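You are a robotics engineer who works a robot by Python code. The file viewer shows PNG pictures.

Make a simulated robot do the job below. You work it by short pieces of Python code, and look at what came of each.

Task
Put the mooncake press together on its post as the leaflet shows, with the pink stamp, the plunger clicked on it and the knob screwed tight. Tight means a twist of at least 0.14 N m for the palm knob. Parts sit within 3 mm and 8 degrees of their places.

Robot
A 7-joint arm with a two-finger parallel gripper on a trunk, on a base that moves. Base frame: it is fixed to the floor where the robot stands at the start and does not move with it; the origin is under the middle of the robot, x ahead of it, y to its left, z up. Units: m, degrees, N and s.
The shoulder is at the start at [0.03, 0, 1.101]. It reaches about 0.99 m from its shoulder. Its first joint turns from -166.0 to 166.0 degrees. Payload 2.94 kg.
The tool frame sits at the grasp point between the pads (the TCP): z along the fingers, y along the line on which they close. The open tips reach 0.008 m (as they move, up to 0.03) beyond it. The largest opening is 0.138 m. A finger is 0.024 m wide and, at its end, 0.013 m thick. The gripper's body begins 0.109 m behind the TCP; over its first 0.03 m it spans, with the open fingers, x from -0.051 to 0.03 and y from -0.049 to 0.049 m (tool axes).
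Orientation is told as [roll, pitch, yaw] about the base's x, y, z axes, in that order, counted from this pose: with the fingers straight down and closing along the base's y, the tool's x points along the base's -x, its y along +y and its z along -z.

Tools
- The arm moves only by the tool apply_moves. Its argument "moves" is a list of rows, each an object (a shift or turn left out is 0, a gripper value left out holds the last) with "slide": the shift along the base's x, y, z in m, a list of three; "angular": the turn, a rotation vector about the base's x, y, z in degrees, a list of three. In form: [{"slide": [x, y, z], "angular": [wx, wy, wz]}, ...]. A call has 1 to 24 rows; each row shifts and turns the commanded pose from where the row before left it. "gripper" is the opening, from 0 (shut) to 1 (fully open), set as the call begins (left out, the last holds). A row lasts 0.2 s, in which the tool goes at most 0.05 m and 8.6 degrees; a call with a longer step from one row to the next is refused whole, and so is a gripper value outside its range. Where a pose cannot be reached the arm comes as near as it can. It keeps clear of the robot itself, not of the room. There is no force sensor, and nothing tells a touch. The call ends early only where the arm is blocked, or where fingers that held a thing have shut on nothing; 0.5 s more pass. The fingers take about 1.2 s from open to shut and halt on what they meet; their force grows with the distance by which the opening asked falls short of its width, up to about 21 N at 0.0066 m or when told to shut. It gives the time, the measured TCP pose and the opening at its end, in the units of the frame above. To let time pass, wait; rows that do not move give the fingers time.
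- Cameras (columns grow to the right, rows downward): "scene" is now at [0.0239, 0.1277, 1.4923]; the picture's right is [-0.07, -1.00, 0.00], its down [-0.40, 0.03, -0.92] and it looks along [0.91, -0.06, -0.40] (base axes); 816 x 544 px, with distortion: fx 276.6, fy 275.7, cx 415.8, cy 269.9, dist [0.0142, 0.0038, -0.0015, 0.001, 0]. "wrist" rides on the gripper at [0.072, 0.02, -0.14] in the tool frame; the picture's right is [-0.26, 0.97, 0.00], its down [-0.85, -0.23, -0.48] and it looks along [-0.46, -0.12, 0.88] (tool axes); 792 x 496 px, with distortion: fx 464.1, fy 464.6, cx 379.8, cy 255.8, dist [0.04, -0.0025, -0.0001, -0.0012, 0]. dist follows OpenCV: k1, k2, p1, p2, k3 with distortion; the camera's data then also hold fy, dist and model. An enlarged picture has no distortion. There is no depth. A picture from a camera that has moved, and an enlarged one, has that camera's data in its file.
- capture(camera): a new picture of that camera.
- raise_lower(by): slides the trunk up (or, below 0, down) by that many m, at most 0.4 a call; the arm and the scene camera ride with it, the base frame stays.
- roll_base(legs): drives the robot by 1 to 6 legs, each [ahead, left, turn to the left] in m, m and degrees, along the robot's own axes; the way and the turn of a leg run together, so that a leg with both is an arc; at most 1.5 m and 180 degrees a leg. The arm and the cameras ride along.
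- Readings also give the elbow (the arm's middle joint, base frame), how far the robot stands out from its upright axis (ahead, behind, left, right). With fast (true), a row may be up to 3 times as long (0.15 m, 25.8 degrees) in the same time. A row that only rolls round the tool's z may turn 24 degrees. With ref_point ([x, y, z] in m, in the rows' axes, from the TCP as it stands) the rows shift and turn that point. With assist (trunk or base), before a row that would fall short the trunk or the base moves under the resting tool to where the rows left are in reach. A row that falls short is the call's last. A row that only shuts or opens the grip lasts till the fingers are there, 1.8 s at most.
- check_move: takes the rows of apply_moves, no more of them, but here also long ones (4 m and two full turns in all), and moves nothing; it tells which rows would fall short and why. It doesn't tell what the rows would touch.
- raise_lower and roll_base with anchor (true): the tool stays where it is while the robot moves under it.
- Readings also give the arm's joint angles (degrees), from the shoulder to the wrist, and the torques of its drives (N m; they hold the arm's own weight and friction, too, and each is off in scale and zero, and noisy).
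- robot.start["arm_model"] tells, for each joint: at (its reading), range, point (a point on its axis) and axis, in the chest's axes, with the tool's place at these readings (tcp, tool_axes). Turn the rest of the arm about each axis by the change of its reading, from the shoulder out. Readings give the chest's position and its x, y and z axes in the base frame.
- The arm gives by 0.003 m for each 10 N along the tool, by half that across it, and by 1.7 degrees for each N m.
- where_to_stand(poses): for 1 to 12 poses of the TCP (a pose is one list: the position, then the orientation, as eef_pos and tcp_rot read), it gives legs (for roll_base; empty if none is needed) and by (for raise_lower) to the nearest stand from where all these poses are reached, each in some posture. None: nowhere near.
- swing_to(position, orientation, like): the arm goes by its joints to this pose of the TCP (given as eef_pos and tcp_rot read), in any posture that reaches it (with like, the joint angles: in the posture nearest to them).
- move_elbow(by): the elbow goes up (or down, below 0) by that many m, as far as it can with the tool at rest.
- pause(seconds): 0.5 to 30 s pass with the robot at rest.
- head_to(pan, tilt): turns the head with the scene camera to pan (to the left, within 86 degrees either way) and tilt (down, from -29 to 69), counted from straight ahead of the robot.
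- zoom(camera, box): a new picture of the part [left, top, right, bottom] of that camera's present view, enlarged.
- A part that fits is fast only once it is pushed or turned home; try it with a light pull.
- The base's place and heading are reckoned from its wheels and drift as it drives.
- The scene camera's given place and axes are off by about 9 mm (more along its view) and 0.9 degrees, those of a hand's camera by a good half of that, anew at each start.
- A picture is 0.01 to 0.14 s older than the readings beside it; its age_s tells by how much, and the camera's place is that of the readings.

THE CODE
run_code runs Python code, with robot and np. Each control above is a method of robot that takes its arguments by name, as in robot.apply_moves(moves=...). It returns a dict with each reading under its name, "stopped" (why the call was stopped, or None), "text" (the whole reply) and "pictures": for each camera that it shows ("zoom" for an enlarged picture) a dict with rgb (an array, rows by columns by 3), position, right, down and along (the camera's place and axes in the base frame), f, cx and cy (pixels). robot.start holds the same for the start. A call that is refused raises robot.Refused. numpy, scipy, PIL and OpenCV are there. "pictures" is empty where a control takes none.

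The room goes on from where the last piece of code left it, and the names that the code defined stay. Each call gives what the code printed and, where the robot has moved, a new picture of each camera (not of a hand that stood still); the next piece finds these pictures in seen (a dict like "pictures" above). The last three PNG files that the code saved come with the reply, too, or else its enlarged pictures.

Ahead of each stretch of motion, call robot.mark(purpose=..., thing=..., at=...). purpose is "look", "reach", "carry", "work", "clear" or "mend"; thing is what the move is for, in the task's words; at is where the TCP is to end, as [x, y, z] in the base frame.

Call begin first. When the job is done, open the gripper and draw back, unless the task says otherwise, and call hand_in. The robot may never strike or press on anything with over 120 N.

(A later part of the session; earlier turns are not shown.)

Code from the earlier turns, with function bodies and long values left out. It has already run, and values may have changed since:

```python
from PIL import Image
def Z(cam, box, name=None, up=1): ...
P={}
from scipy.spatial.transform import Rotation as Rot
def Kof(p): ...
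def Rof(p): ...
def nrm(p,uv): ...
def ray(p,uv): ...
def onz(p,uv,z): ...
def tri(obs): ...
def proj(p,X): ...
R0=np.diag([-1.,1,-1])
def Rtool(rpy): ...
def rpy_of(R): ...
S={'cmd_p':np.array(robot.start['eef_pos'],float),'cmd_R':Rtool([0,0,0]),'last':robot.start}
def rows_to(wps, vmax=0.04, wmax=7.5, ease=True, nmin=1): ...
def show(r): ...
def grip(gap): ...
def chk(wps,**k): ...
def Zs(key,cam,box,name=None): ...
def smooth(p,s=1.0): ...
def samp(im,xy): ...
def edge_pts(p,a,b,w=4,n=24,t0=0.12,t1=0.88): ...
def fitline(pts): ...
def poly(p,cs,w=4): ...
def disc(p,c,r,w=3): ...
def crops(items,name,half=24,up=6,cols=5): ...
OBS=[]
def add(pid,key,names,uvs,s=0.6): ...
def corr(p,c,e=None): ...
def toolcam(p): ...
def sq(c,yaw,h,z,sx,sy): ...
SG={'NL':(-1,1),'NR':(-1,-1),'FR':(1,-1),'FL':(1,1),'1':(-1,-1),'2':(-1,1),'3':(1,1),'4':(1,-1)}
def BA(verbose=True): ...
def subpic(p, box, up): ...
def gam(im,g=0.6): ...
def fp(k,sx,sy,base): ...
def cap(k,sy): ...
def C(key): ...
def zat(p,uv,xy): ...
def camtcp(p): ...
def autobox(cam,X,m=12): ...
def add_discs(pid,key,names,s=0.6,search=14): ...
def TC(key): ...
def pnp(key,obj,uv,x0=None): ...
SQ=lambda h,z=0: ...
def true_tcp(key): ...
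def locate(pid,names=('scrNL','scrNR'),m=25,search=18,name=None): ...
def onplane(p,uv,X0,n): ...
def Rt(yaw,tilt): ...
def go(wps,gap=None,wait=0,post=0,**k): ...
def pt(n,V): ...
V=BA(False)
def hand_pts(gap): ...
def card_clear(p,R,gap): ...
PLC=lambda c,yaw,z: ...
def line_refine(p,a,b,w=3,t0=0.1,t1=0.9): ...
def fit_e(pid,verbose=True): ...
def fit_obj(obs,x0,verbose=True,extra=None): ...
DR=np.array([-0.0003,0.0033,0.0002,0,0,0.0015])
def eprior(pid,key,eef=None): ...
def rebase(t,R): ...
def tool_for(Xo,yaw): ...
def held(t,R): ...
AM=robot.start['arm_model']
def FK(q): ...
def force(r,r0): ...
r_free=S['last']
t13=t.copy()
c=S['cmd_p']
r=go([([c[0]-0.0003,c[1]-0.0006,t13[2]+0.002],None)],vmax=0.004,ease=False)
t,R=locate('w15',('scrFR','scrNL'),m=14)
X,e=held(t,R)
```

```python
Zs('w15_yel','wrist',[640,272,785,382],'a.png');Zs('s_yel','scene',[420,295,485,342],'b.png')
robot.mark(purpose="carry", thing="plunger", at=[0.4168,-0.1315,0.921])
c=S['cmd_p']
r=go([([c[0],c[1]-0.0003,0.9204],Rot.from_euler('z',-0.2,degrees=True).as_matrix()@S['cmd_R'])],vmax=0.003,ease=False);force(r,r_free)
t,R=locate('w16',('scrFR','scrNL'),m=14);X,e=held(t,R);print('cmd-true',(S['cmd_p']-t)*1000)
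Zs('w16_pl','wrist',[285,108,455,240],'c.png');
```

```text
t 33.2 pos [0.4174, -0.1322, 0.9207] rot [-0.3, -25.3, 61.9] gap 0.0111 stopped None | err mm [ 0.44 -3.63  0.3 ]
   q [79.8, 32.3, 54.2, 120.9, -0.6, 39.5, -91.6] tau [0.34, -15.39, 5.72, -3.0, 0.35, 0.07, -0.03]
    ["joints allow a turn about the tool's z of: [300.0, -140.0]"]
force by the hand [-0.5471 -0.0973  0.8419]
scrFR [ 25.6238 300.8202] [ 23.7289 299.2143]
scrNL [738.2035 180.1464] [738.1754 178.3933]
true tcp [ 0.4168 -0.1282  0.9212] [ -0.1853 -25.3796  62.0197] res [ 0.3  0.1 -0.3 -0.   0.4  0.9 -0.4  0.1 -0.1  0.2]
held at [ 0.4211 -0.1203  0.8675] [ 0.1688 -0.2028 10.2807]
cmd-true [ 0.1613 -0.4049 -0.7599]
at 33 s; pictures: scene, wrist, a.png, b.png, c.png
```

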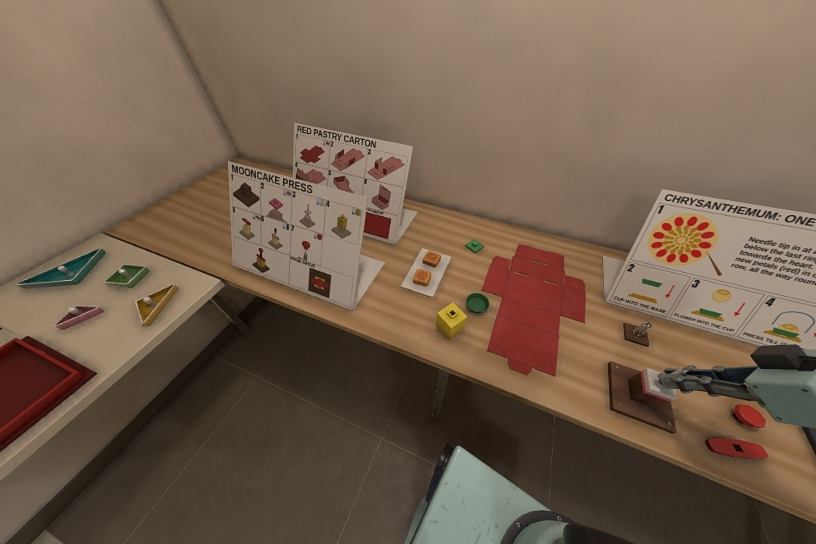

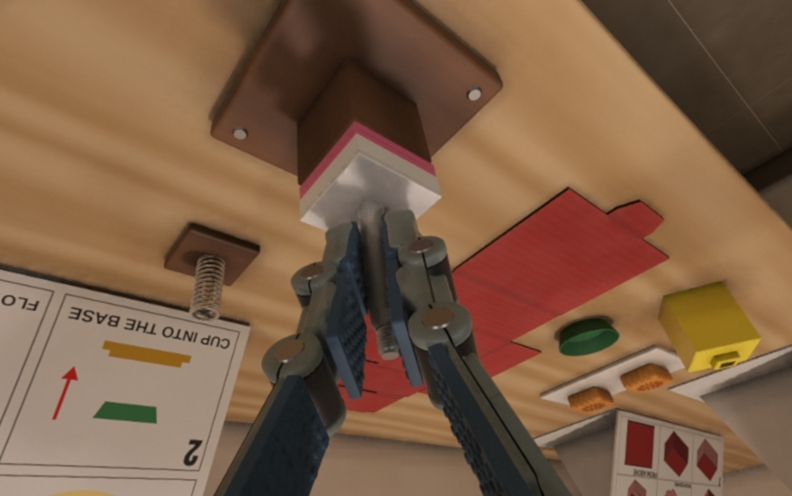

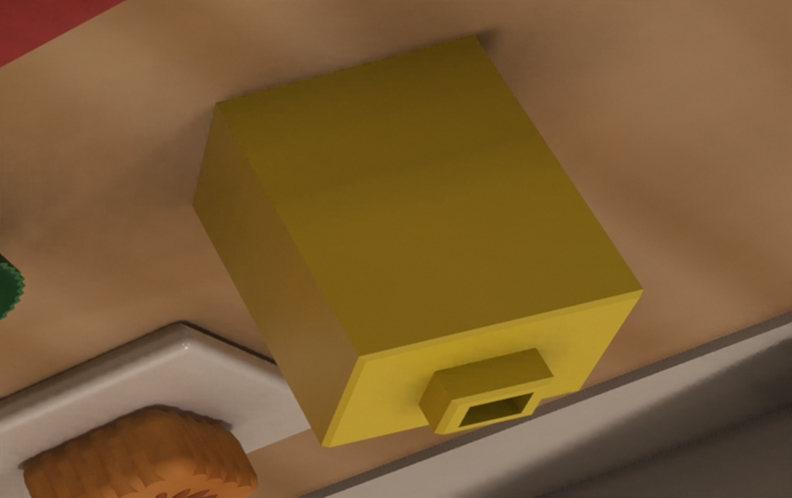

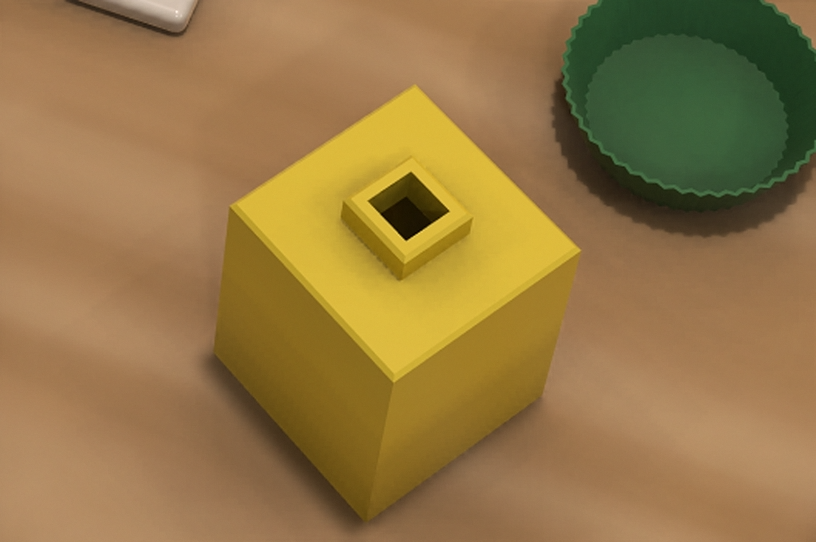

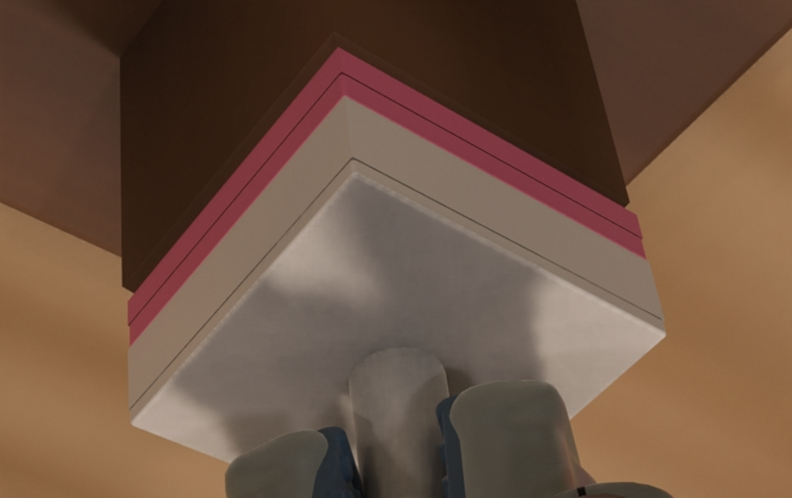

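```python
def yp(k,i,j):
    sx,sy=SG[k];return lambda s:[sx*s[i],sy*s[i],0 if j is None else s[j]]
YO=[('s_yel',yp('2',0,None),(215,353)),('s_yel',yp('1',0,None),(367,521)),('s_yel',yp('4',0,None),(541,396)),
('s_yel',yp('2',0,1),(231,206)),('s_yel',yp('1',0,1),(394,382)),('s_yel',yp('4',0,1),(580,252)),('s_yel',yp('3',0,1),(416,85)),
('s_yel',yp('2',2,3),(367,201)),('s_yel',yp('1',2,3),(406,241)),('s_yel',yp('4',2,3),(450,211)),('s_yel',yp('3',2,3),(411,171)),
('s_yel',yp('2',4,5),(342,202)),('s_yel',yp('1',4,5),(404,266)),('s_yel',yp('4',4,5),(473,217)),
('w15_yel',yp('1',0,None),(476,36)),('w15_yel',yp('4',0,None),(217,102)),('w15_yel',yp('3',0,None),(192,204)),
('w15_yel',yp('1',0,1),(643,289)),('w15_yel',yp('4',0,1),(360,356)),('w15_yel',yp('3',0,1),(322,443)),
('w15_yel',yp('1',2,3),(534,392)),('w15_yel',yp('4',2,3),(470,406)),('w15_yel',yp('3',2,3),(459,427)),('w15_yel',yp('2',2,3),(521,414)),
('w15_yel',yp('1',4,5),(553,377)),('w15_yel',yp('4',4,5),(451,400))]
xy=fit_obj(YO,[0.35,0.295,0.798,0,0,-21,0.026,0.06,0.006,0.069,0.01,0.068],extra=lambda x:np.array([x[3]*5,x[4]*5]))
print('cup',onz(C('s_yel'),(690,90),0.82),onz(C('s_yel'),(565,80),0.82),onz(C('s_yel'),(610,163),0.82))
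for n,o in {'a':[('w5_bar',(336,222)),('w0_knob',(375,140)),('s2_knob',(411,403))],'b':[('w5_bar',(402,287)),('w0_knob',(401,164)),('s2_knob',(383,353))],'c':[('w5_bar',(348,330)),('w0_knob',(374,188)),('s2_knob',(427,356))],'d':[('w5_bar',(280,265)),('w0_knob',(347,164)),('s2_knob',(457,407))],
'A':[('w5_bar',(331,145)),('w0_knob',(376,104)),('s2_knob',(397,433))],'B':[('w5_bar',(484,301)),('w0_knob',(438,165)),('s2_knob',(333,318))],'C':[('w5_bar',(352,398)),('w0_knob',(371,220)),('s2_knob',(443,328))],'D':[('w5_bar',(200,250)),('w0_knob',(309,163)),('s2_knob',(507,441))]}.items():
    print(n,tri([(C(k),uv) for k,uv in o]))
```

```text
obj [  0.3494   0.2954   0.7986  -0.1485   0.139  -21.0052   0.0259   0.0608   0.006    0.0695   0.0096   0.0683] res [ 0.1  0.1 -1.3  1.9  0.2  0.6 -0.1  0.9 -1.2  0.5 -0.4 -0.2 -1.   1.6  0.4  0.5 -0.2  0.6 -0.4  1.   0.   1.4  0.9 -0.5 -0.3 -0.5  0.1  1.2 -1.6
 -0.1  0.4  1.   0.7  1.2 -0.5  1.1 -0.6  0.3 -1.3  1.9 -0.   0.8 -0.5  1.4 -1.4  1.2 -0.3 -0.   0.8 -0.4 -0.   0.  -0.7  0.7]
cup [0.4428 0.2652 0.82  ] [0.4297 0.2909 0.82  ] [0.4145 0.2723 0.82  ]
a (array([ 0.4032, -0.2754,  0.8081]), [0.26, 0.31, 0.51])
b (array([ 0.4136, -0.2699,  0.8078]), [0.32, 0.11, 0.34])
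c (array([ 0.4195, -0.2804,  0.8077]), [0.32, 0.15, 0.34])
d (array([ 0.4088, -0.286 ,  0.8081]), [0.29, 0.27, 0.48])
A (array([ 0.3922, -0.2716,  0.8081]), [0.25, 0.11, 0.3])
B (array([ 0.4171, -0.2591,  0.8073]), [0.23, 0.06, 0.29])
C (array([ 0.4302, -0.2845,  0.8076]), [0.61, 0.32, 0.64])
D (array([ 0.4059, -0.2971,  0.8076]), [0.47, 0.12, 0.44])
at 33 s; pictures: none, as the robot has not moved
```

```python
def mark(purpose,thing,at): robot.mark(purpose=purpose,thing=thing,at=[round(float(v),4) for v in np.array(at)-DR[:3]])
c=S['cmd_p'].copy();zt_=S['cmd_R'][:,2]
w1=[(c-zt_*0.085,None)]
w2=[([0.385,-0.04,1.015],Rt(38,17)),([0.353,0.255,0.945],Rt(-16,1.5)),([0.3494,0.2954,0.902],Rt(-21,0))]
chk(w1+w2)
mark("clear","plunger",w1[0][0])
r=go(w1,gap=0.07,wait=1,vmax=0.035)
Zs('s_g','scene',[620,350,705,412],'b.png')
t,R=locate('w17',('scrFR','scrNL'),m=14)
Zs('w17_pl','wrist',autobox('wrist',PLC([0.4211,-0.1205],10,0.858)+[[0.4211,-0.1205,0.952]]),'a.png')
mark("reach","yellow housing",[0.3494,0.2954,0.862])
r=go(w2,vmax=0.045)
Y=lambda X,yaw,h,z:[sq(X,yaw,h,X[2]+z,*SG[k]) for k in '1234']
Zs('w18_yel','wrist',autobox('wrist',Y(xy,-21,0.026,0)+Y(xy,-21,0.026,0.061)),'c.png');print(eprior('w18','w18_yel'))
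print(proj(C('w18_yel'),Y(xy,-21,0.026,0.061)),proj(C('w18_yel'),Y(xy,-21,0.006,0.0695)))
```

```text
16 every row is in reach
t 35.2 pos [0.3992, -0.1636, 0.9979] rot [-0.3, -25.3, 61.8] gap 0.0702 stopped None | err mm [-0.25 -3.21  0.65]
   q [91.3, 24.1, 61.2, 116.3, 5.4, 53.1, -97.1] tau [-0.73, -12.58, 3.99, -4.22, 0.37, 0.19, 0.03]
    ["joints allow a turn about the tool's z of: [290.0, -140.0]"]
scrFR [ 42.1037 297.0883] [ 44.4867 297.2789]
scrNL [727.0716 179.1667] [730.2335 178.9956]
true tcp [ 0.3985 -0.1602  0.9976] [ -0.3334 -25.2912  61.8796] res [ 0.2 -0.2 -0.3  0.2  0.7 -0.3 -0.5 -0.2 -0.1 -0.3]
t 39.8 pos [0.3491, 0.2936, 0.9004] rot [-0.2, 0.3, -21.0] gap 0.0702 stopped None | err mm [-0.3 -1.8 -1.6]
   q [-12.9, 28.7, 36.3, 114.3, -23.6, 44.7, 83.9] tau [0.17, -19.93, 3.7, -3.48, 0.04, -0.01, -0.05]
    ["joints allow a turn about the tool's z of: [160.0, -290.0]"]
[-0.0004  0.0004 -0.0018]
[[191.2382 216.0933]
 [506.7145 134.576 ]
 [571.7007 415.3038]
 [288.2198 480.1226]] [[343.1123 318.3054]
 [415.5472 300.6368]
 [434.096  365.4891]
 [363.4903 382.2149]]
at 40 s; pictures: scene, wrist, b.png, a.png, c.png
```

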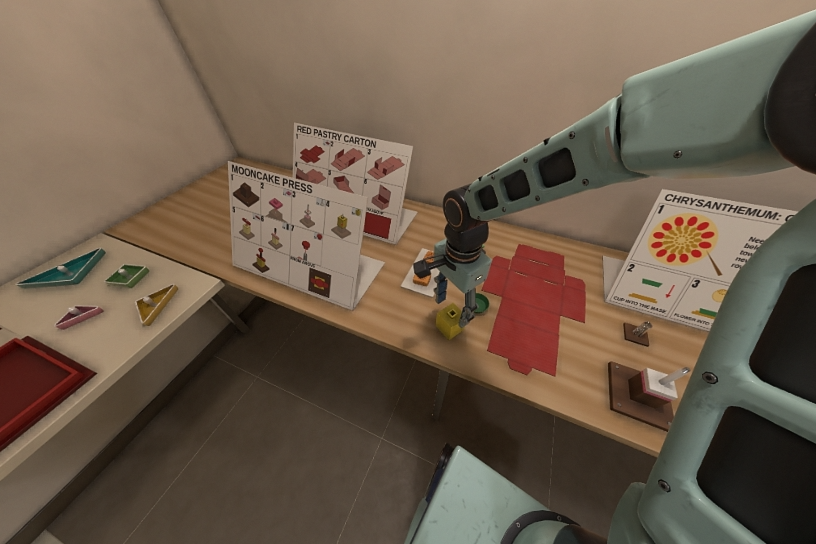

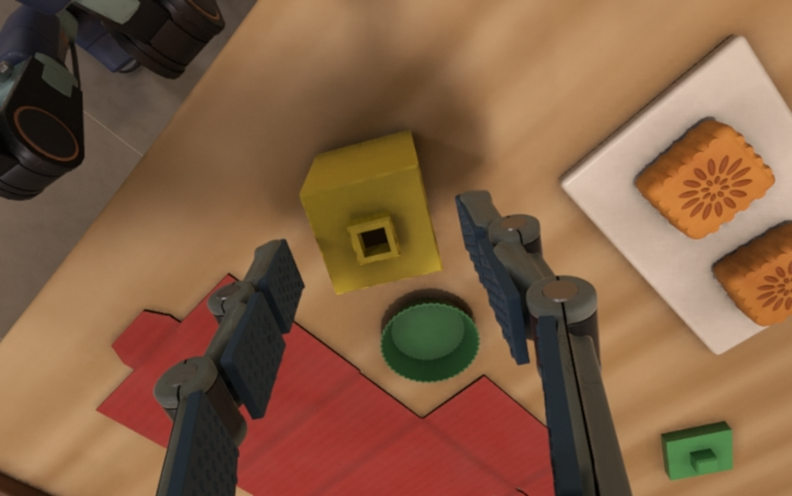

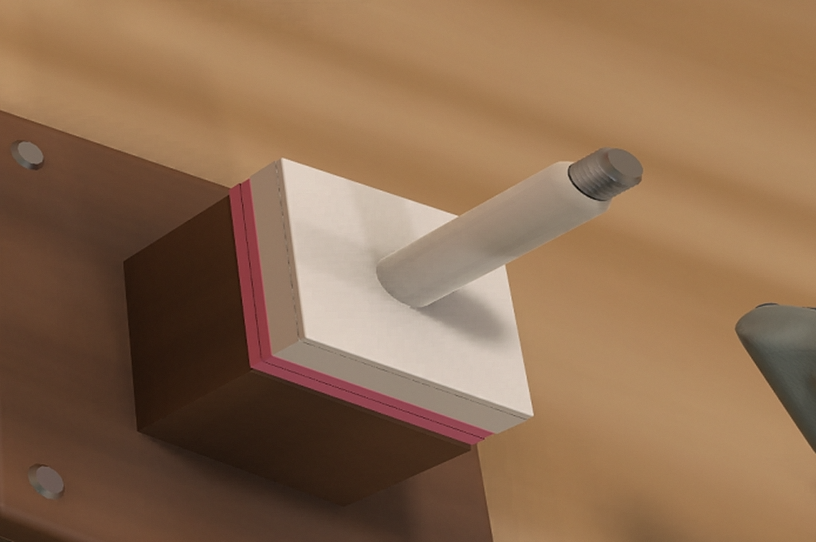

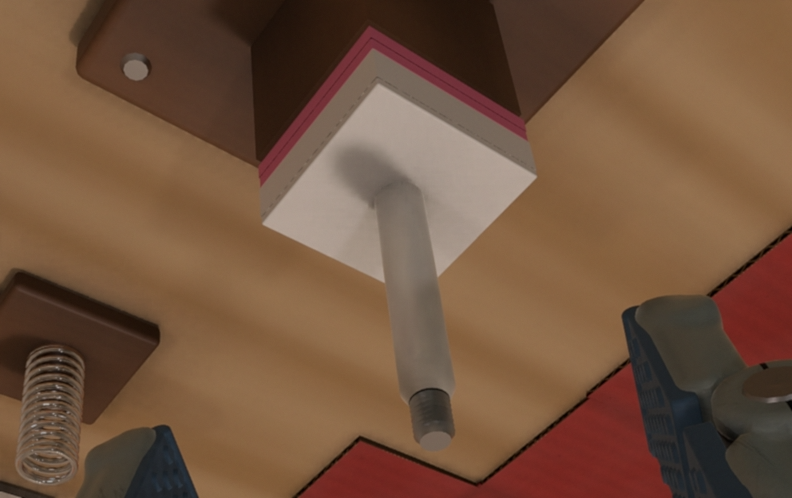

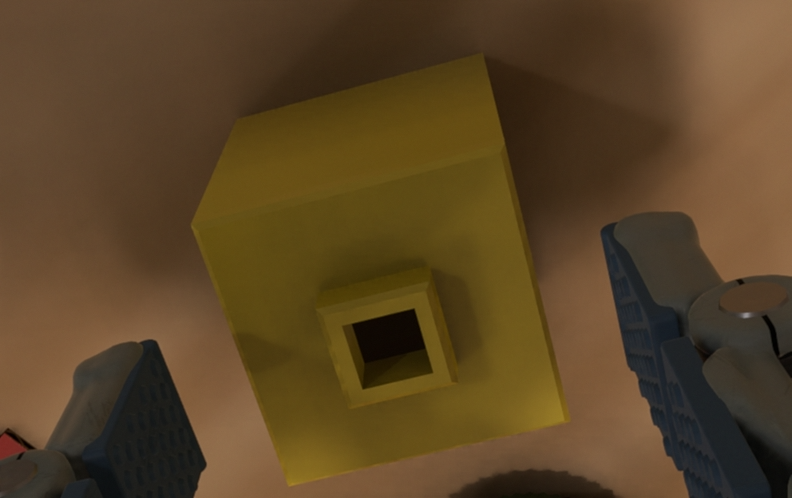

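```python
P['s_rod']=P['s_g']
print('rod tip',tri([(C('s_rod'),(624,164)),(C('w17_pl'),(435,441))]))
pc=[tri([(C('s_rod'),a),(C('w17_pl'),b)]) for a,b in [((534,415),(378,82)),((304,338),(538,176))]];print(pc,onz(C('s_rod'),(282,158),0.8788),onz(C('w17_pl'),(262,224),0.8788))
YM=[[-.026,-.026,0],[-.026,.026,0]]+SQ(0.026,0.0608)+SQ(0.006,0.0695)
x=pnp('w18_yel',YM,[(238,118),(484,53),(191,225),(507,143),(570,421),(288,486),(342,325),(414,308),(433,373),(362,389)],np.array([0,0,0.1,0,0,0]))
top=x[:3]+Rot.from_rotvec(x[3:]).apply([0,0,-0.045]);print(top)
d=S['cmd_R']@np.array([top[0],top[1],top[2]-0.0165]);print(d)
r=go([(S['cmd_p']+d,Rtool([0.2,-0.3,-21]))],vmax=0.018)
r=grip(0.044)
Zs('w19_yel','wrist',[270,150,490,360],'a.png');
```

```text
rod tip (array([ 0.4212, -0.1201,  0.9472]), [0.18, 0.18])
[(array([ 0.4036, -0.1456,  0.8787]), [0.17, 0.17]), (array([ 0.3956, -0.1023,  0.8785]), [0.12, 0.12])] [ 0.4386 -0.0947  0.8788] [ 0.4467 -0.1377  0.8788]
in tool: pos mm [ -2.5414  -0.9924 102.9109] rot [-0.4555 -0.229   0.144 ] rms 0.6530439688032066
[-0.0024 -0.0013  0.0579]
[ 0.0017 -0.0021 -0.0414]
t 40.9 pos [0.3499, 0.2904, 0.8602] rot [0.2, 0.0, -20.8] gap 0.0702 stopped None | err mm [-1.22 -2.89 -0.39]
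   q [-15.6, 32.8, 32.4, 116.0, -27.5, 38.5, 86.6] tau [-0.4, -21.46, 3.08, -3.01, -0.1, -0.03, 0.04]
    ["joints allow a turn about the tool's z of: [160.0, -290.0]"]
t 42.1 pos [0.3498, 0.2903, 0.8606] rot [0.3, -0.1, -20.8] gap 0.0519 stopped None | err mm [-1.32 -2.99  0.01]
   q [-15.6, 32.8, 32.4, 116.1, -27.5, 38.5, 86.6] tau [-0.15, -20.66, 3.3, -3.14, -0.04, 0.01, 0.01]
    ["joints allow a turn about the tool's z of: [160.0, -290.0]"]
at 42 s; pictures: scene, wrist, a.png
```

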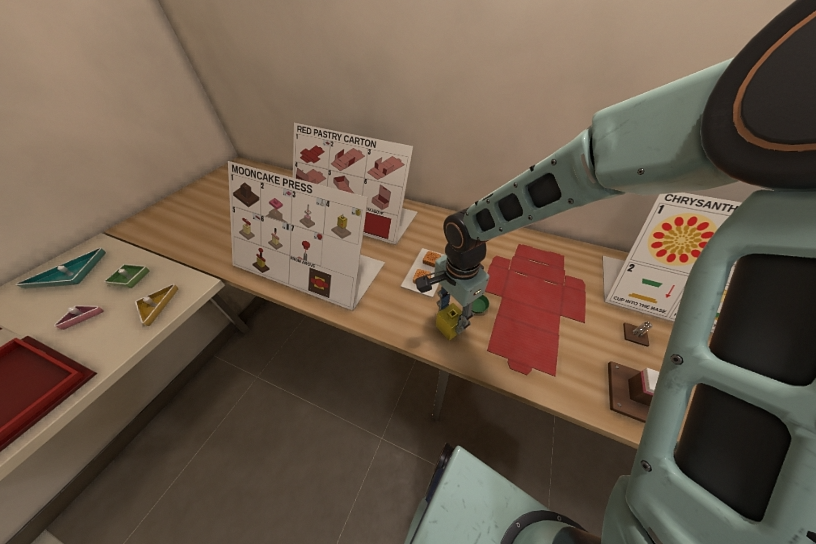

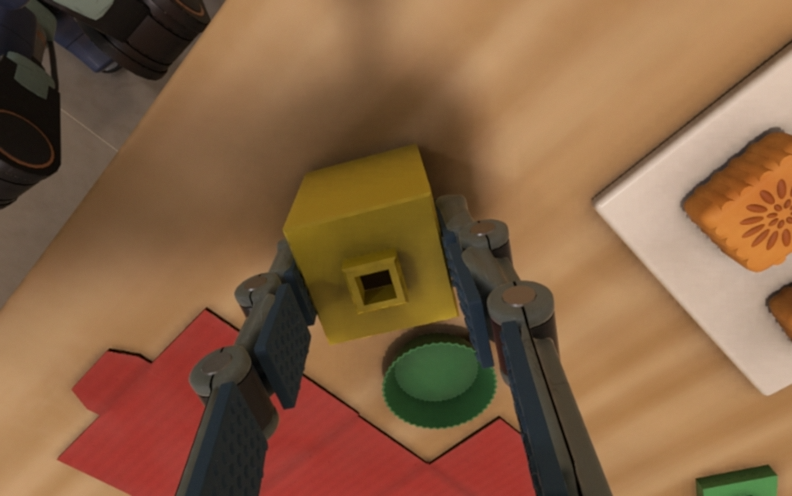

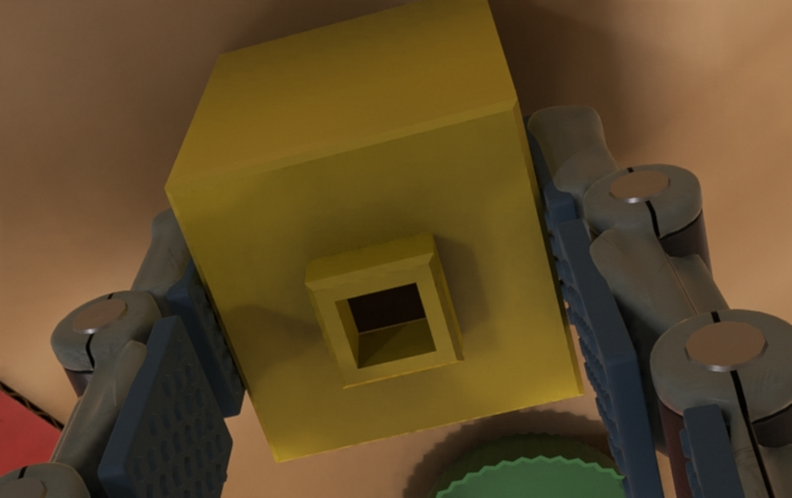

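```python
x=pnp('w19_yel',[YM[0]]+YM[2:],[(219,56),(165,188),(518,99),(583,393),(278,462),(334,300),(416,281),(437,350),(357,368)],np.array([0,0,0.06,0,0,0]))
HP=x[:3].copy();HR=Rot.from_rotvec(x[3:]).as_matrix()@R0
AX=np.array([0.42115,-0.1202])
tf,Rf=tool_for([AX[0],AX[1],0.897],10.2)
c=S['cmd_p'].copy()
mark("carry","yellow housing",tool_for([AX[0],AX[1],0.821],10.2)[0])
r=go([(c+[0,-0.003,0.04],None),([0.37,0.19,0.985],Rt(-13,0)),([0.412,-0.06,1.04],Rt(7,0)),([tf[0],tf[1]+0.008,1.037],Rf),([tf[0],tf[1],1.02],Rf)],vmax=0.045)
r=go([(tf,Rf)],vmax=0.025)
t,R=locate('w20',('scrNR','scrNL'),m=14);X,e=held(t,R);print('cmd-true',(S['cmd_p']-t)*1000)
Zs('w20_yel','wrist',[270,135,490,355],'a.png');Zs('s_g','scene',[610,340,725,425],'b.png');
print(proj(C('w20_yel'),t+(HP+np.array(YM)@HR.T)@R.T));print(proj(C('s_g'),t+(HP+np.array(SQ(0.026)+SQ(0.026,0.0608)+SQ(0.006,0.0695))@HR.T)@R.T))
```

```text
in tool: pos mm [ 0.2193 -0.4908 62.2834] rot [ 0.5044 -0.0908  0.0877] rms 0.8599708987120666
t 45.2 pos [0.4217, -0.1246, 1.0203] rot [0.5, -0.1, 10.2] gap 0.0519 stopped None | err mm [ 0.23 -4.4   0.3 ]
   q [44.8, 11.5, 30.5, 111.8, -6.3, 58.6, -21.9] tau [-0.59, -16.29, 0.53, -4.71, -0.08, -0.01, 0.04]
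    ["joints allow a turn about the tool's z of: [200.0, -200.0]"]
t 46.3 pos [0.4218, -0.1229, 0.9594] rot [0.5, 0.0, 10.2] gap 0.0519 stopped None | err mm [ 0.33 -2.7   0.12]
   q [42.5, 16.9, 28.7, 116.5, -10.0, 49.3, -18.5] tau [-0.45, -16.91, 1.0, -4.54, -0.12, 0.0, 0.06]
    ["joints allow a turn about the tool's z of: [200.0, -200.0]"]
scrNR [ 37.5859 346.4733] [ 31.4593 345.3159]
scrNL [695.0958 161.2399] [689.0201 161.8522]
true tcp [ 0.4213 -0.1193  0.9598] [ 0.6389  0.0021 10.3287] res [ 0.3  1.2 -0.1 -1.1  0.1  1.3  0.2  0.4 -0.1  1.3]
held at [ 0.421  -0.1192  0.8975] [ 0.1346 -0.0881 10.2405]
cmd-true [ 0.2185 -0.882  -0.5031]
[[227.0664  87.2085]
 [477.1055  20.2947]
 [176.0057 212.9194]
 [511.1295 127.3894]
 [575.3109 409.0052]
 [281.4957 474.7166]
 [337.8846 321.3612]
 [414.785  302.9863]
 [434.151  367.8976]
 [359.6534 385.1412]]
[[533.0232 364.9012]
 [328.0422 294.1578]
 [305.8942 136.2806]
 [498.3748 199.1257]
 [701.9334 292.5083]
 [472.6304 216.9113]
 [439.4884  49.576 ]
 [653.2934 115.9864]
 [619.7349 181.2494]
 [567.401  164.5213]
 [557.9521 124.8059]
 [609.4347 141.0348]]
at 46 s; pictures: scene, wrist, a.png, b.png
```

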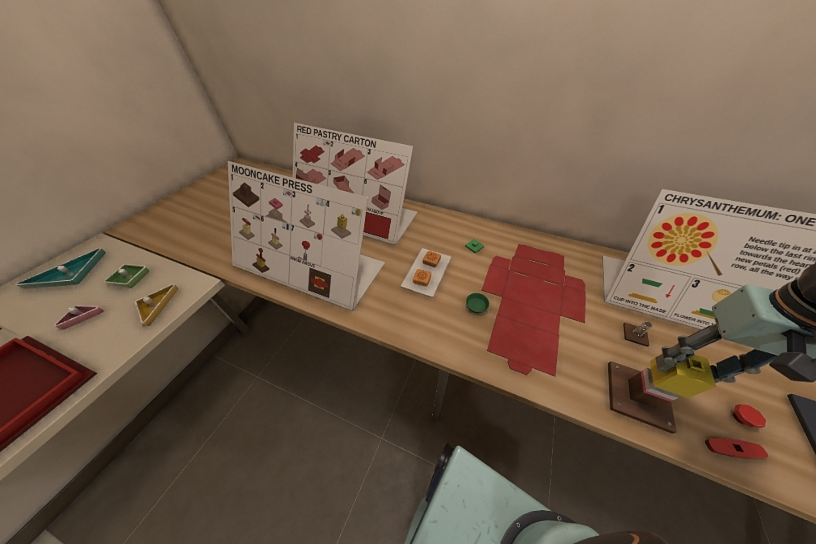

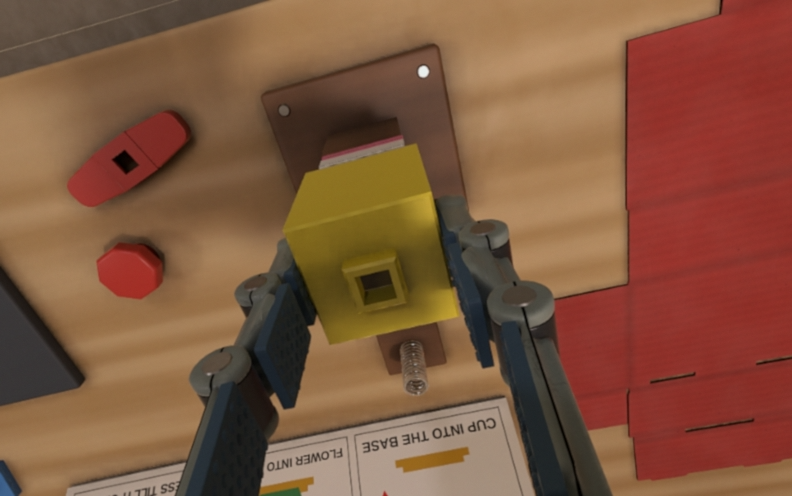

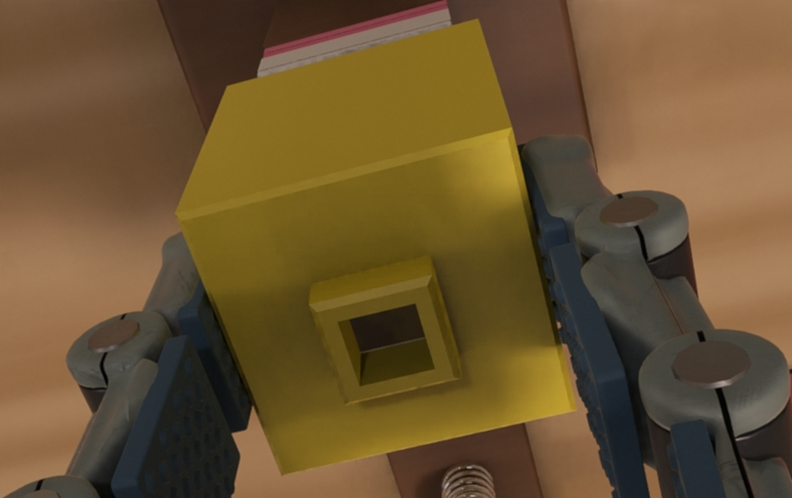

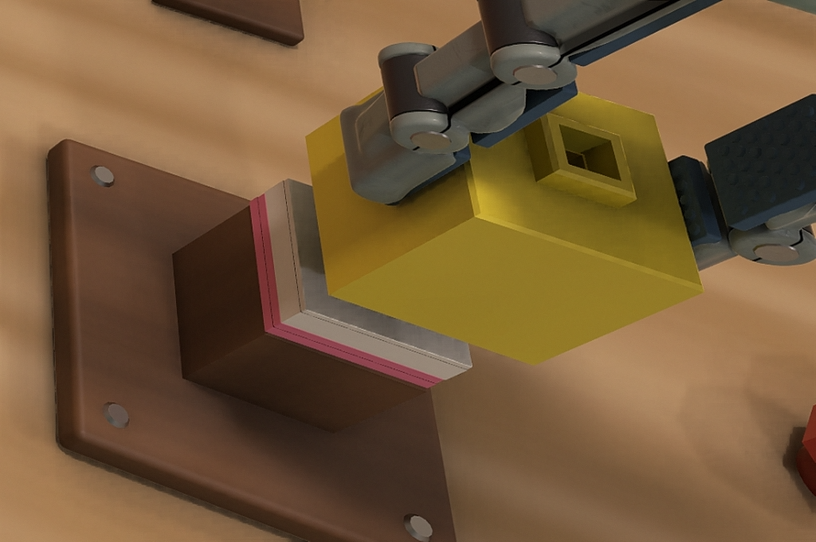

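```python
Zs('w20_bar','wrist',[50,100,215,215]);Zs('w20_knob','wrist',[70,230,190,310])
rebase(t+[0,-0.0002,0],R);r_free=S['last']
r=go([tool_for([AX[0],AX[1],0.893],10.2),tool_for([AX[0],AX[1],0.881],10.2)],vmax=0.005,ease=False);force(r,r_free)
t,R=locate('w21',('scrNR','scrNL'),m=14);X,e=held(t,R);print('cmd-true',(S['cmd_p']-t)*1000)
Zs('w21_yel','wrist',[270,135,490,355],'a.png');Zs('s_g','scene',[610,340,725,425],'b.png');
print(proj(C('s_g'),t+(HP+np.array(SQ(0.026)+SQ(0.026,0.0608))@HR.T)@R.T))
```

```text
t 47.4 pos [0.4211, -0.1246, 0.9453] rot [0.6, 0.0, 10.2] gap 0.0519 stopped None | err mm [-0.37 -4.4   2.02]
   q [41.8, 18.6, 28.0, 117.4, -11.2, 46.8, -17.6] tau [0.05, -17.68, 1.42, -4.14, -0.02, 0.06, -0.06]
    ["joints allow a turn about the tool's z of: [250.0, -200.0]"]
force by the hand [-0.2978  0.3796  0.5871]
scrNR [ 45.3003 353.8563] [ 40.9212 355.6408]
scrNL [709.2121 168.0773] [708.661  169.0978]
true tcp [ 0.4217 -0.1203  0.9433] [ 0.4872 -0.001  10.3212] res [ 1.  -0.2 -1.   0.   0.2  0.4 -2.5  0.3  0.1  0.2]
held at [ 0.4215 -0.1203  0.881 ] [-0.0171 -0.0914 10.2332]
cmd-true [-0.2308  0.1281 -0.0259]
[[497.2723 383.413 ]
 [297.5155 313.9734]
 [277.5954 158.4067]
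 [465.4763 220.2193]
 [657.6784 314.455 ]
 [434.9042 240.3366]
 [404.8877  75.529 ]
 [613.0201 140.8023]]
at 47 s; pictures: scene, wrist, a.png, b.png
```

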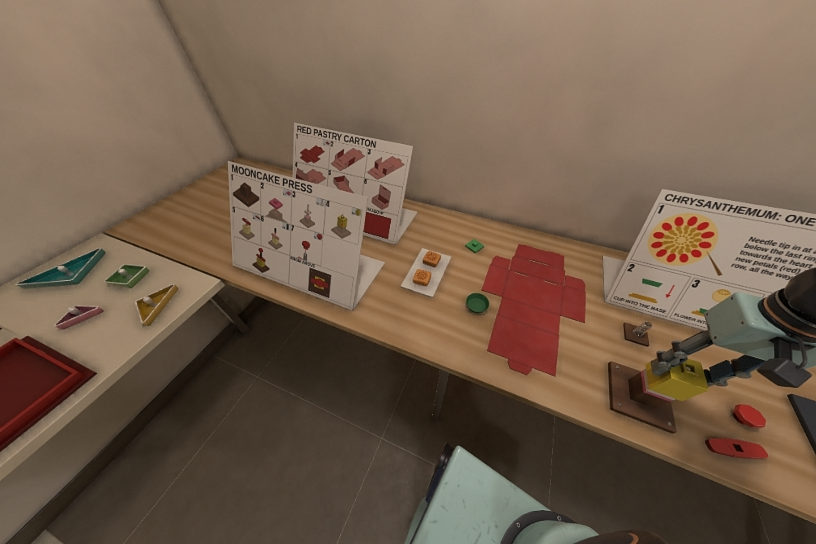

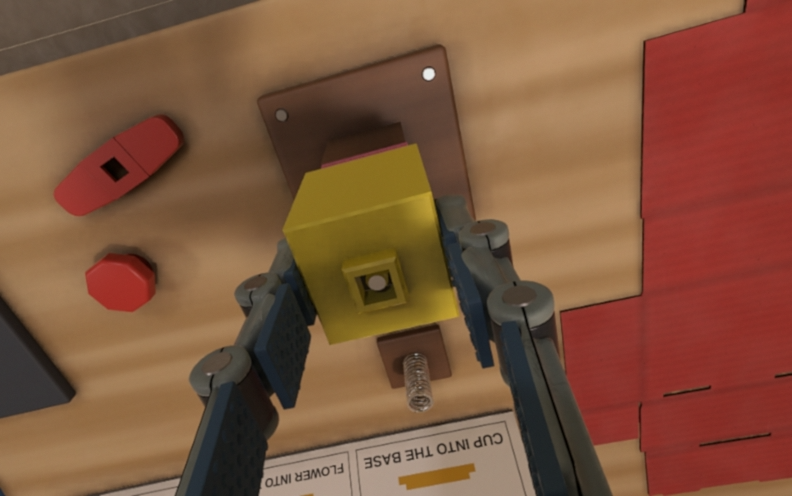

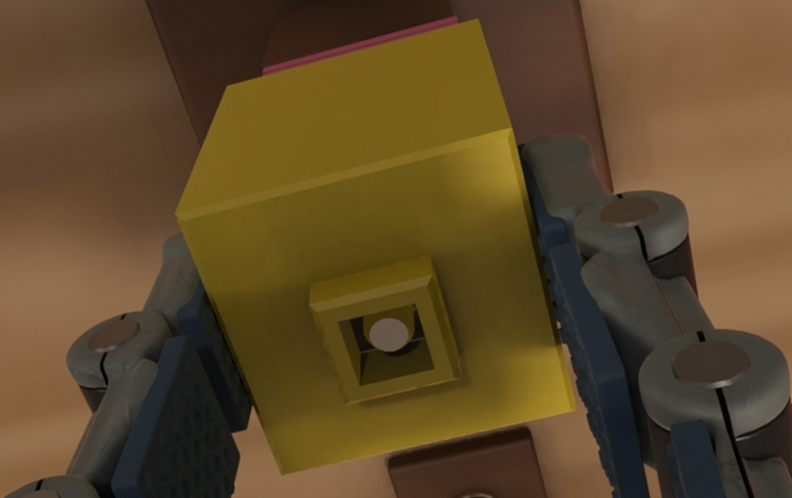

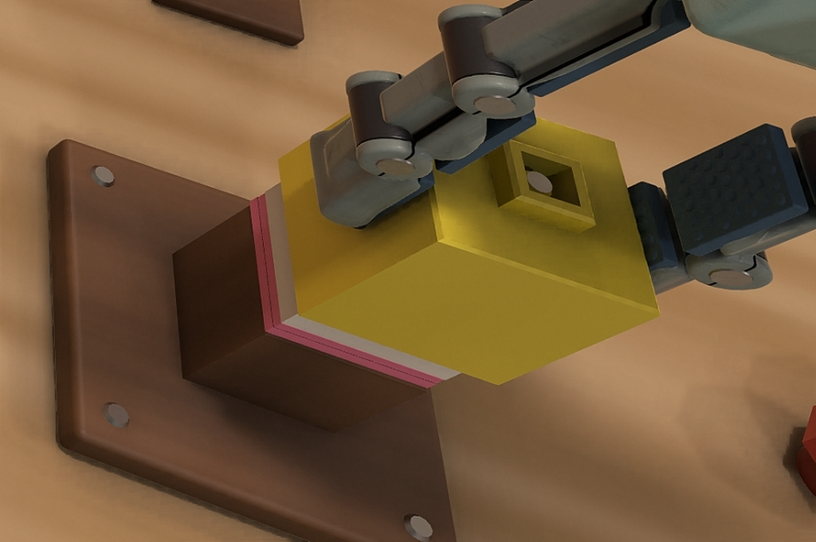

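```python
t20,R20=true_tcp('w20_yel');X20=t20+R20@HP;roof=zat(C('w20_yel'),(361,352),X20+R20@HR@np.array([0.006,-0.006,0.06]))[0]-X20[2];print('roof underside',roof)
r_free=S['last'];rebase(t,R)
r=go([tool_for([AX[0]+0.0001,AX[1],0.873],10.2)],vmax=0.003,ease=False);F=force(r,r_free)
t,R=locate('w22',('scrNR','scrNL'),m=14);X,e=held(t,R);print('cmd-true',(S['cmd_p']-t)*1000)
if X[2]<0.875 and F[2]>-4:
    zf=0.8787-float(np.clip(roof,0.056,0.060))
    r=go([tool_for([AX[0],AX[1]-0.0003,0.86],10.1),tool_for([AX[0],AX[1]-0.0003,zf-0.0005],10.1)],vmax=0.007);F=force(r,r_free)
    t,R=locate('w23',('scrNR','scrNL'),m=14);X,e=held(t,R);print('cmd-true',(S['cmd_p']-t)*1000)
Zs('w23_yel','wrist',[250,105,510,420],'a.png');Zs('s_g','scene',[600,340,715,430],'b.png');
```

```text
roof underside 0.059797048169275446
t 48.3 pos [0.4214, -0.1235, 0.9344] rot [0.4, 0.5, 10.3] gap 0.0519 stopped None | err mm [-0.17 -3.3  -0.88]
   q [41.0, 19.7, 27.4, 117.5, -12.3, 46.1, -16.5] tau [-0.46, -18.23, 1.28, -3.82, -0.11, 0.04, 0.04]
    ["joints allow a turn about the tool's z of: [250.0, -200.0]"]
force by the hand [-0.0188 -0.1999 -0.1273]
scrNR [ 37.0485 348.6953] [ 40.7781 340.5267]
scrNL [704.7159 163.3044] [709.6467 155.0625]
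true tcp [ 0.422  -0.1206  0.9351] [ 0.4056  0.5011 10.3554] res [ 0.1  0.4 -0.2 -0.2  1.6 -1.1  0.2 -0.5 -0.6  0.3]
held at [ 0.4212 -0.1208  0.8728] [-0.0995  0.4105 10.2675]
cmd-true [-0.3888  0.3987  0.1614]
t 50.3 pos [0.4218, -0.1238, 0.8834] rot [0.3, 0.3, 10.2] gap 0.0519 stopped None | err mm [ 0.33 -3.3   2.71]
   q [38.1, 25.7, 24.3, 119.7, -16.5, 38.3, -13.0] tau [-0.49, -16.3, 0.77, -2.59, -0.18, 0.08, 0.04]
    ["joints allow a turn about the tool's z of: [250.0, -200.0]"]
force by the hand [-0.209  -0.4698 -5.148 ]
scrNR [ 28.118  348.7321] [ 27.9729 350.4278]
scrNL [713.1582 161.6564] [714.7713 162.0908]
true tcp [ 0.4216 -0.1205  0.8826] [ 0.3471  0.3007 10.3332] res [ 0.2 -0.6 -0.2  0.5 -0.  -0.2 -1.1  0.1  0.1 -0.5]
held at [ 0.4211 -0.1208  0.8204] [-0.1577  0.21   10.2454]
cmd-true [-0.1198  0.0399 -1.9553]
at 50 s; pictures: scene, wrist, a.png, b.png
```

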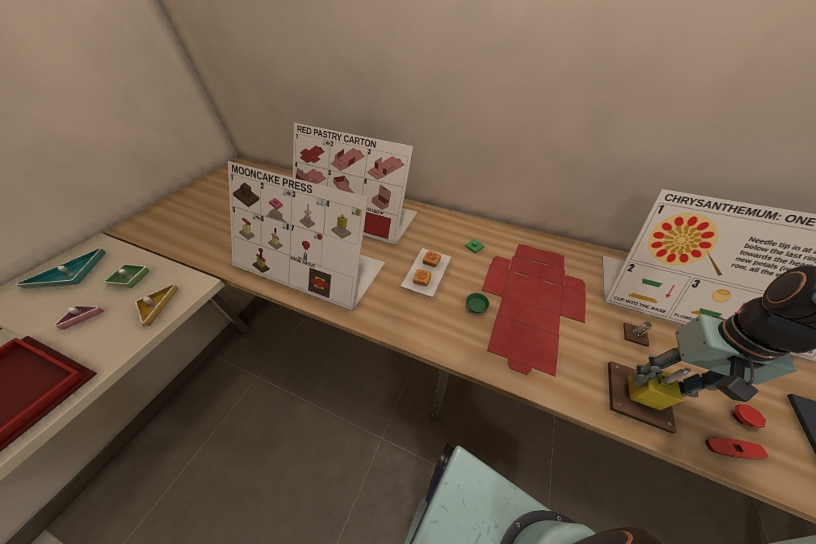

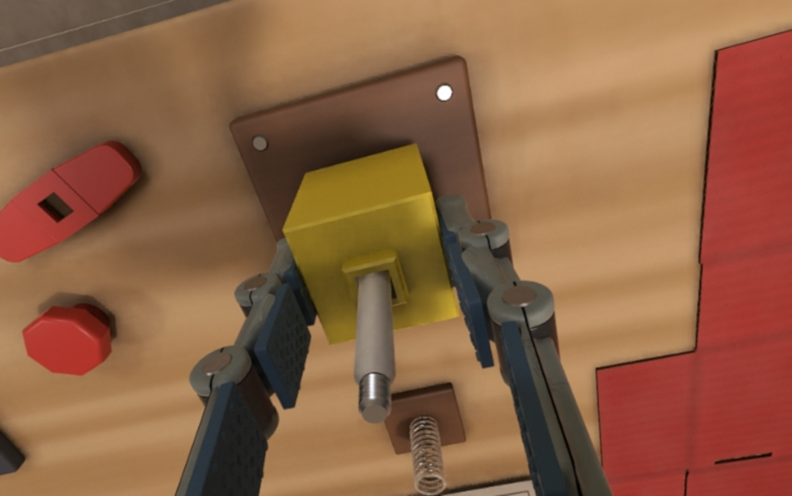

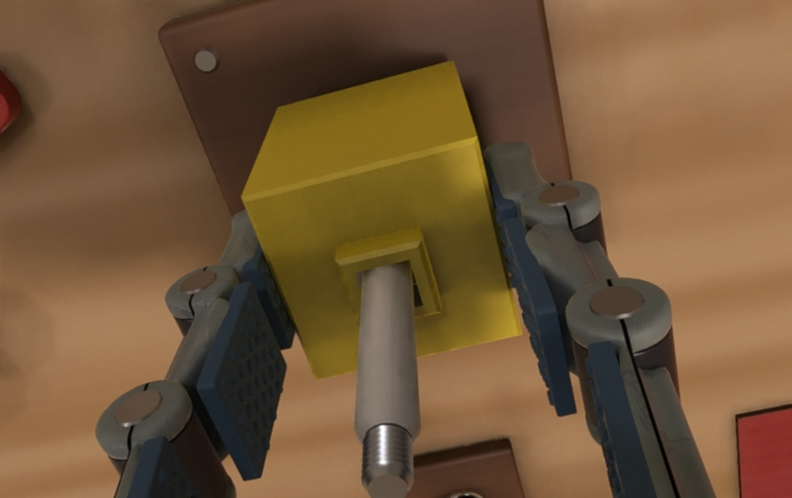

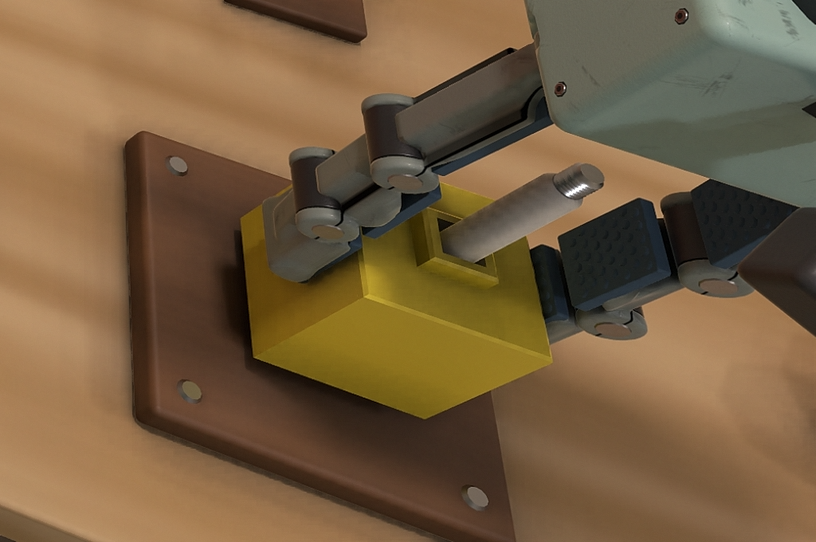

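```python
c=S['cmd_p'].copy()
w1=[([c[0],c[1],0.93],None),([c[0],c[1]-0.003,0.992],Rt(26,0))]
w2=[([0.418,-0.175,0.995],Rt(55,0)),([0.412,-0.268,0.90],Rt(108,0)),([0.4113,-0.278,0.85],Rt(117.6,0))]
chk(w1+w2)
mark("clear","yellow housing",w1[-1][0])
r=go(w1,gap=0.064,wait=1,vmax=0.04)
mark("reach","red bar",[0.4113,-0.278,0.8305])
r=go(w2,gap=0.042,vmax=0.045,wmax=8.4)
BC=np.array([0.4113,-0.278,0.8079])
Zs('w24_bar','wrist',[270,100,490,320],'a.png');print(eprior('w24','w24_bar'))
print(proj(C('w24_bar'),Y(BC,117.6,0.006,0)),proj(C('w24_bar'),Y(BC,117.6,0.014,0)))
Zs('s_yel2','scene',[600,340,715,430],'b.png');
```

```text
17 every row is in reach
t 52.2 pos [0.4191, -0.1283, 0.9928] rot [0.1, 0.1, 26.1] gap 0.0644 stopped None | err mm [-2.37 -4.8   0.8 ]
   q [45.0, 13.7, 30.8, 114.4, -8.7, 54.2, -35.9] tau [-0.03, -16.45, 1.47, -4.37, -0.09, 0.05, 0.01]
    ["joints allow a turn about the tool's z of: [220.0, -180.0]"]
t 55.1 pos [0.4105, -0.2797, 0.8516] rot [-0.3, 0.2, 117.5] gap 0.0421 stopped None | err mm [-0.8 -1.7  1.6]
   q [65.6, 40.1, 37.6, 108.3, -34.8, 43.2, -125.9] tau [-0.53, -23.12, 4.43, -3.28, -0.15, -0.04, 0.04]
    ["joints allow a turn about the tool's z of: [360.0, -70.0]"]
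[-0.      0.0015  0.0004]
[[345.0624 262.2142]
 [405.1058 247.2594]
 [420.644  301.9222]
 [362.0549 316.104 ]] [[293.0132 234.8694]
 [435.4799 198.6871]
 [469.4436 327.5598]
 [334.9014 359.5262]]
at 55 s; pictures: scene, wrist, a.png, b.png
```

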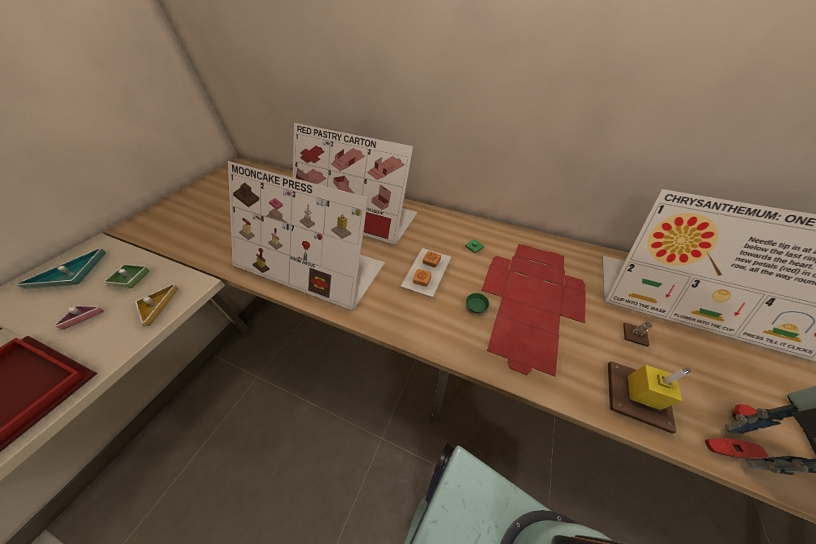

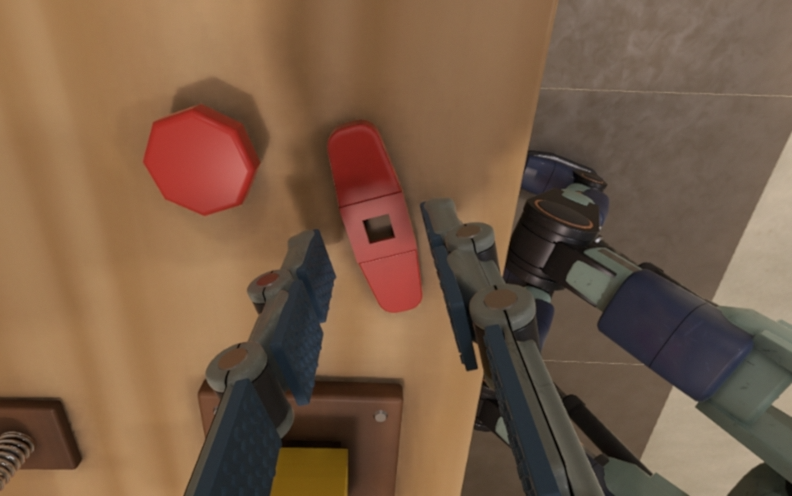

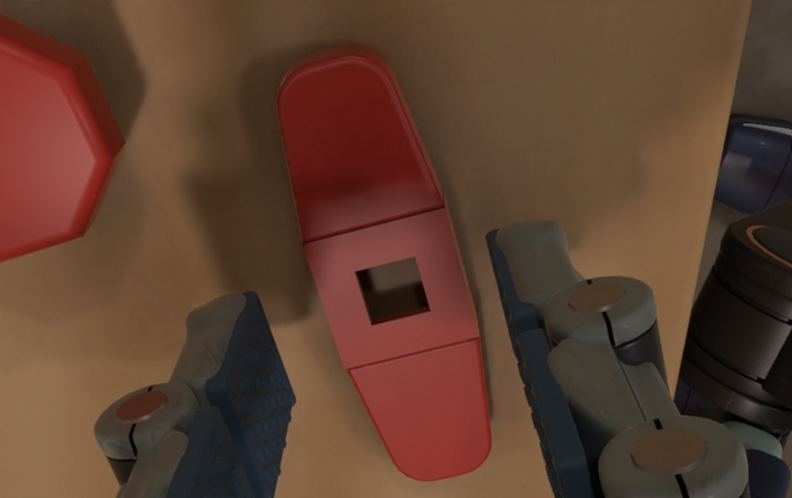

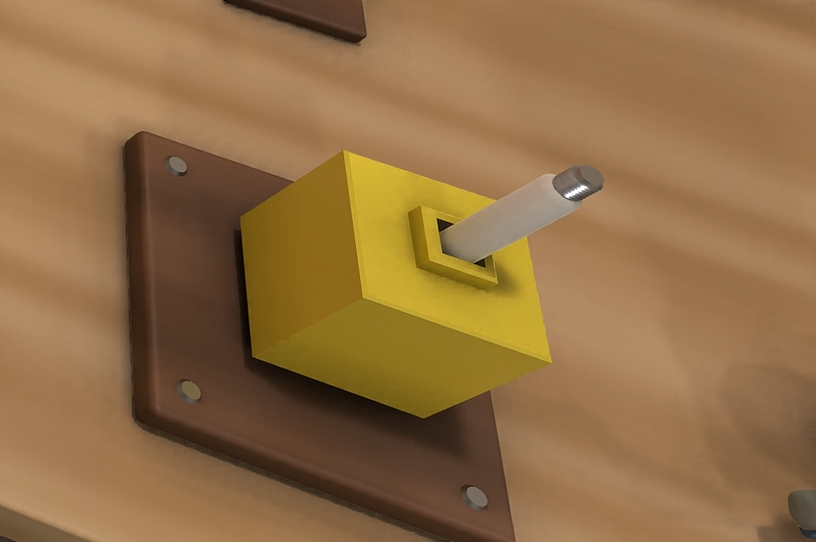

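```python
Zs('w24_knob','wrist',[110,92,300,222],'a.png')
Zs('w24_post','wrist',[300,370,440,470]);add_discs('w24','w24_post',['scrNR'],search=30);fit_e('w24')
print(true_tcp('w24_post')[0],S['cmd_p'])
uvh=poly(P['w24_bar'],[(355,271),(415,256),(430,310),(371,325)],2.5);print(uvh,proj(C('w24_bar'),Y(BC,117.6,0.006,0)))
print(np.array([onz(C('w24_bar'),uv,0.8079) for uv in uvh]).mean(0))
print(tri([(C('w24_bar'),uvh.mean(0)),(C('w5_bar'),(341.5,276)),(C('w0_knob'),(374.3,164))]))
print(proj(C('w20_bar'),Y(BC,117.6,0.006,0)))
Image.fromarray(P['w20_bar']['rgb']).save('b.png')
Zs('s_bar','scene',[685,392,785,470],'c.png');print(proj(C('s_bar'),Y(BC,117.6,0.006,0)))
```

```text
scrNR [433.5287 230.0398] [448.5034 237.1612]
w24 e [ 0.0012  0.0039 -0.     -0.0002 -0.0003  0.0012] res [-0.2 -0.1  3.1 -0.3 -0.8 -0.3 -0.5 -0.4]
[ 0.4117 -0.2773  0.8512] [ 0.4113 -0.278   0.85  ]
[[354.7677 271.0706]
 [414.6501 255.7868]
 [429.8431 310.723 ]
 [371.3097 324.9973]] [[353.1344 265.7686]
 [413.2652 250.819 ]
 [428.6168 305.4235]
 [369.9432 319.5994]]
[ 0.4108 -0.277   0.8079]
(array([ 0.411 , -0.2774,  0.8086]), [0.15, 0.24, 0.25])
[[362.9511 325.4135]
 [301.9557 259.7788]
 [359.8317 216.6809]
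 [420.4768 283.6336]]
[[435.0582 359.2492]
 [463.4628 409.4522]
 [417.309  404.9994]
 [389.6102 354.9243]]
at 55 s; pictures: a.png, b.png, c.png
```

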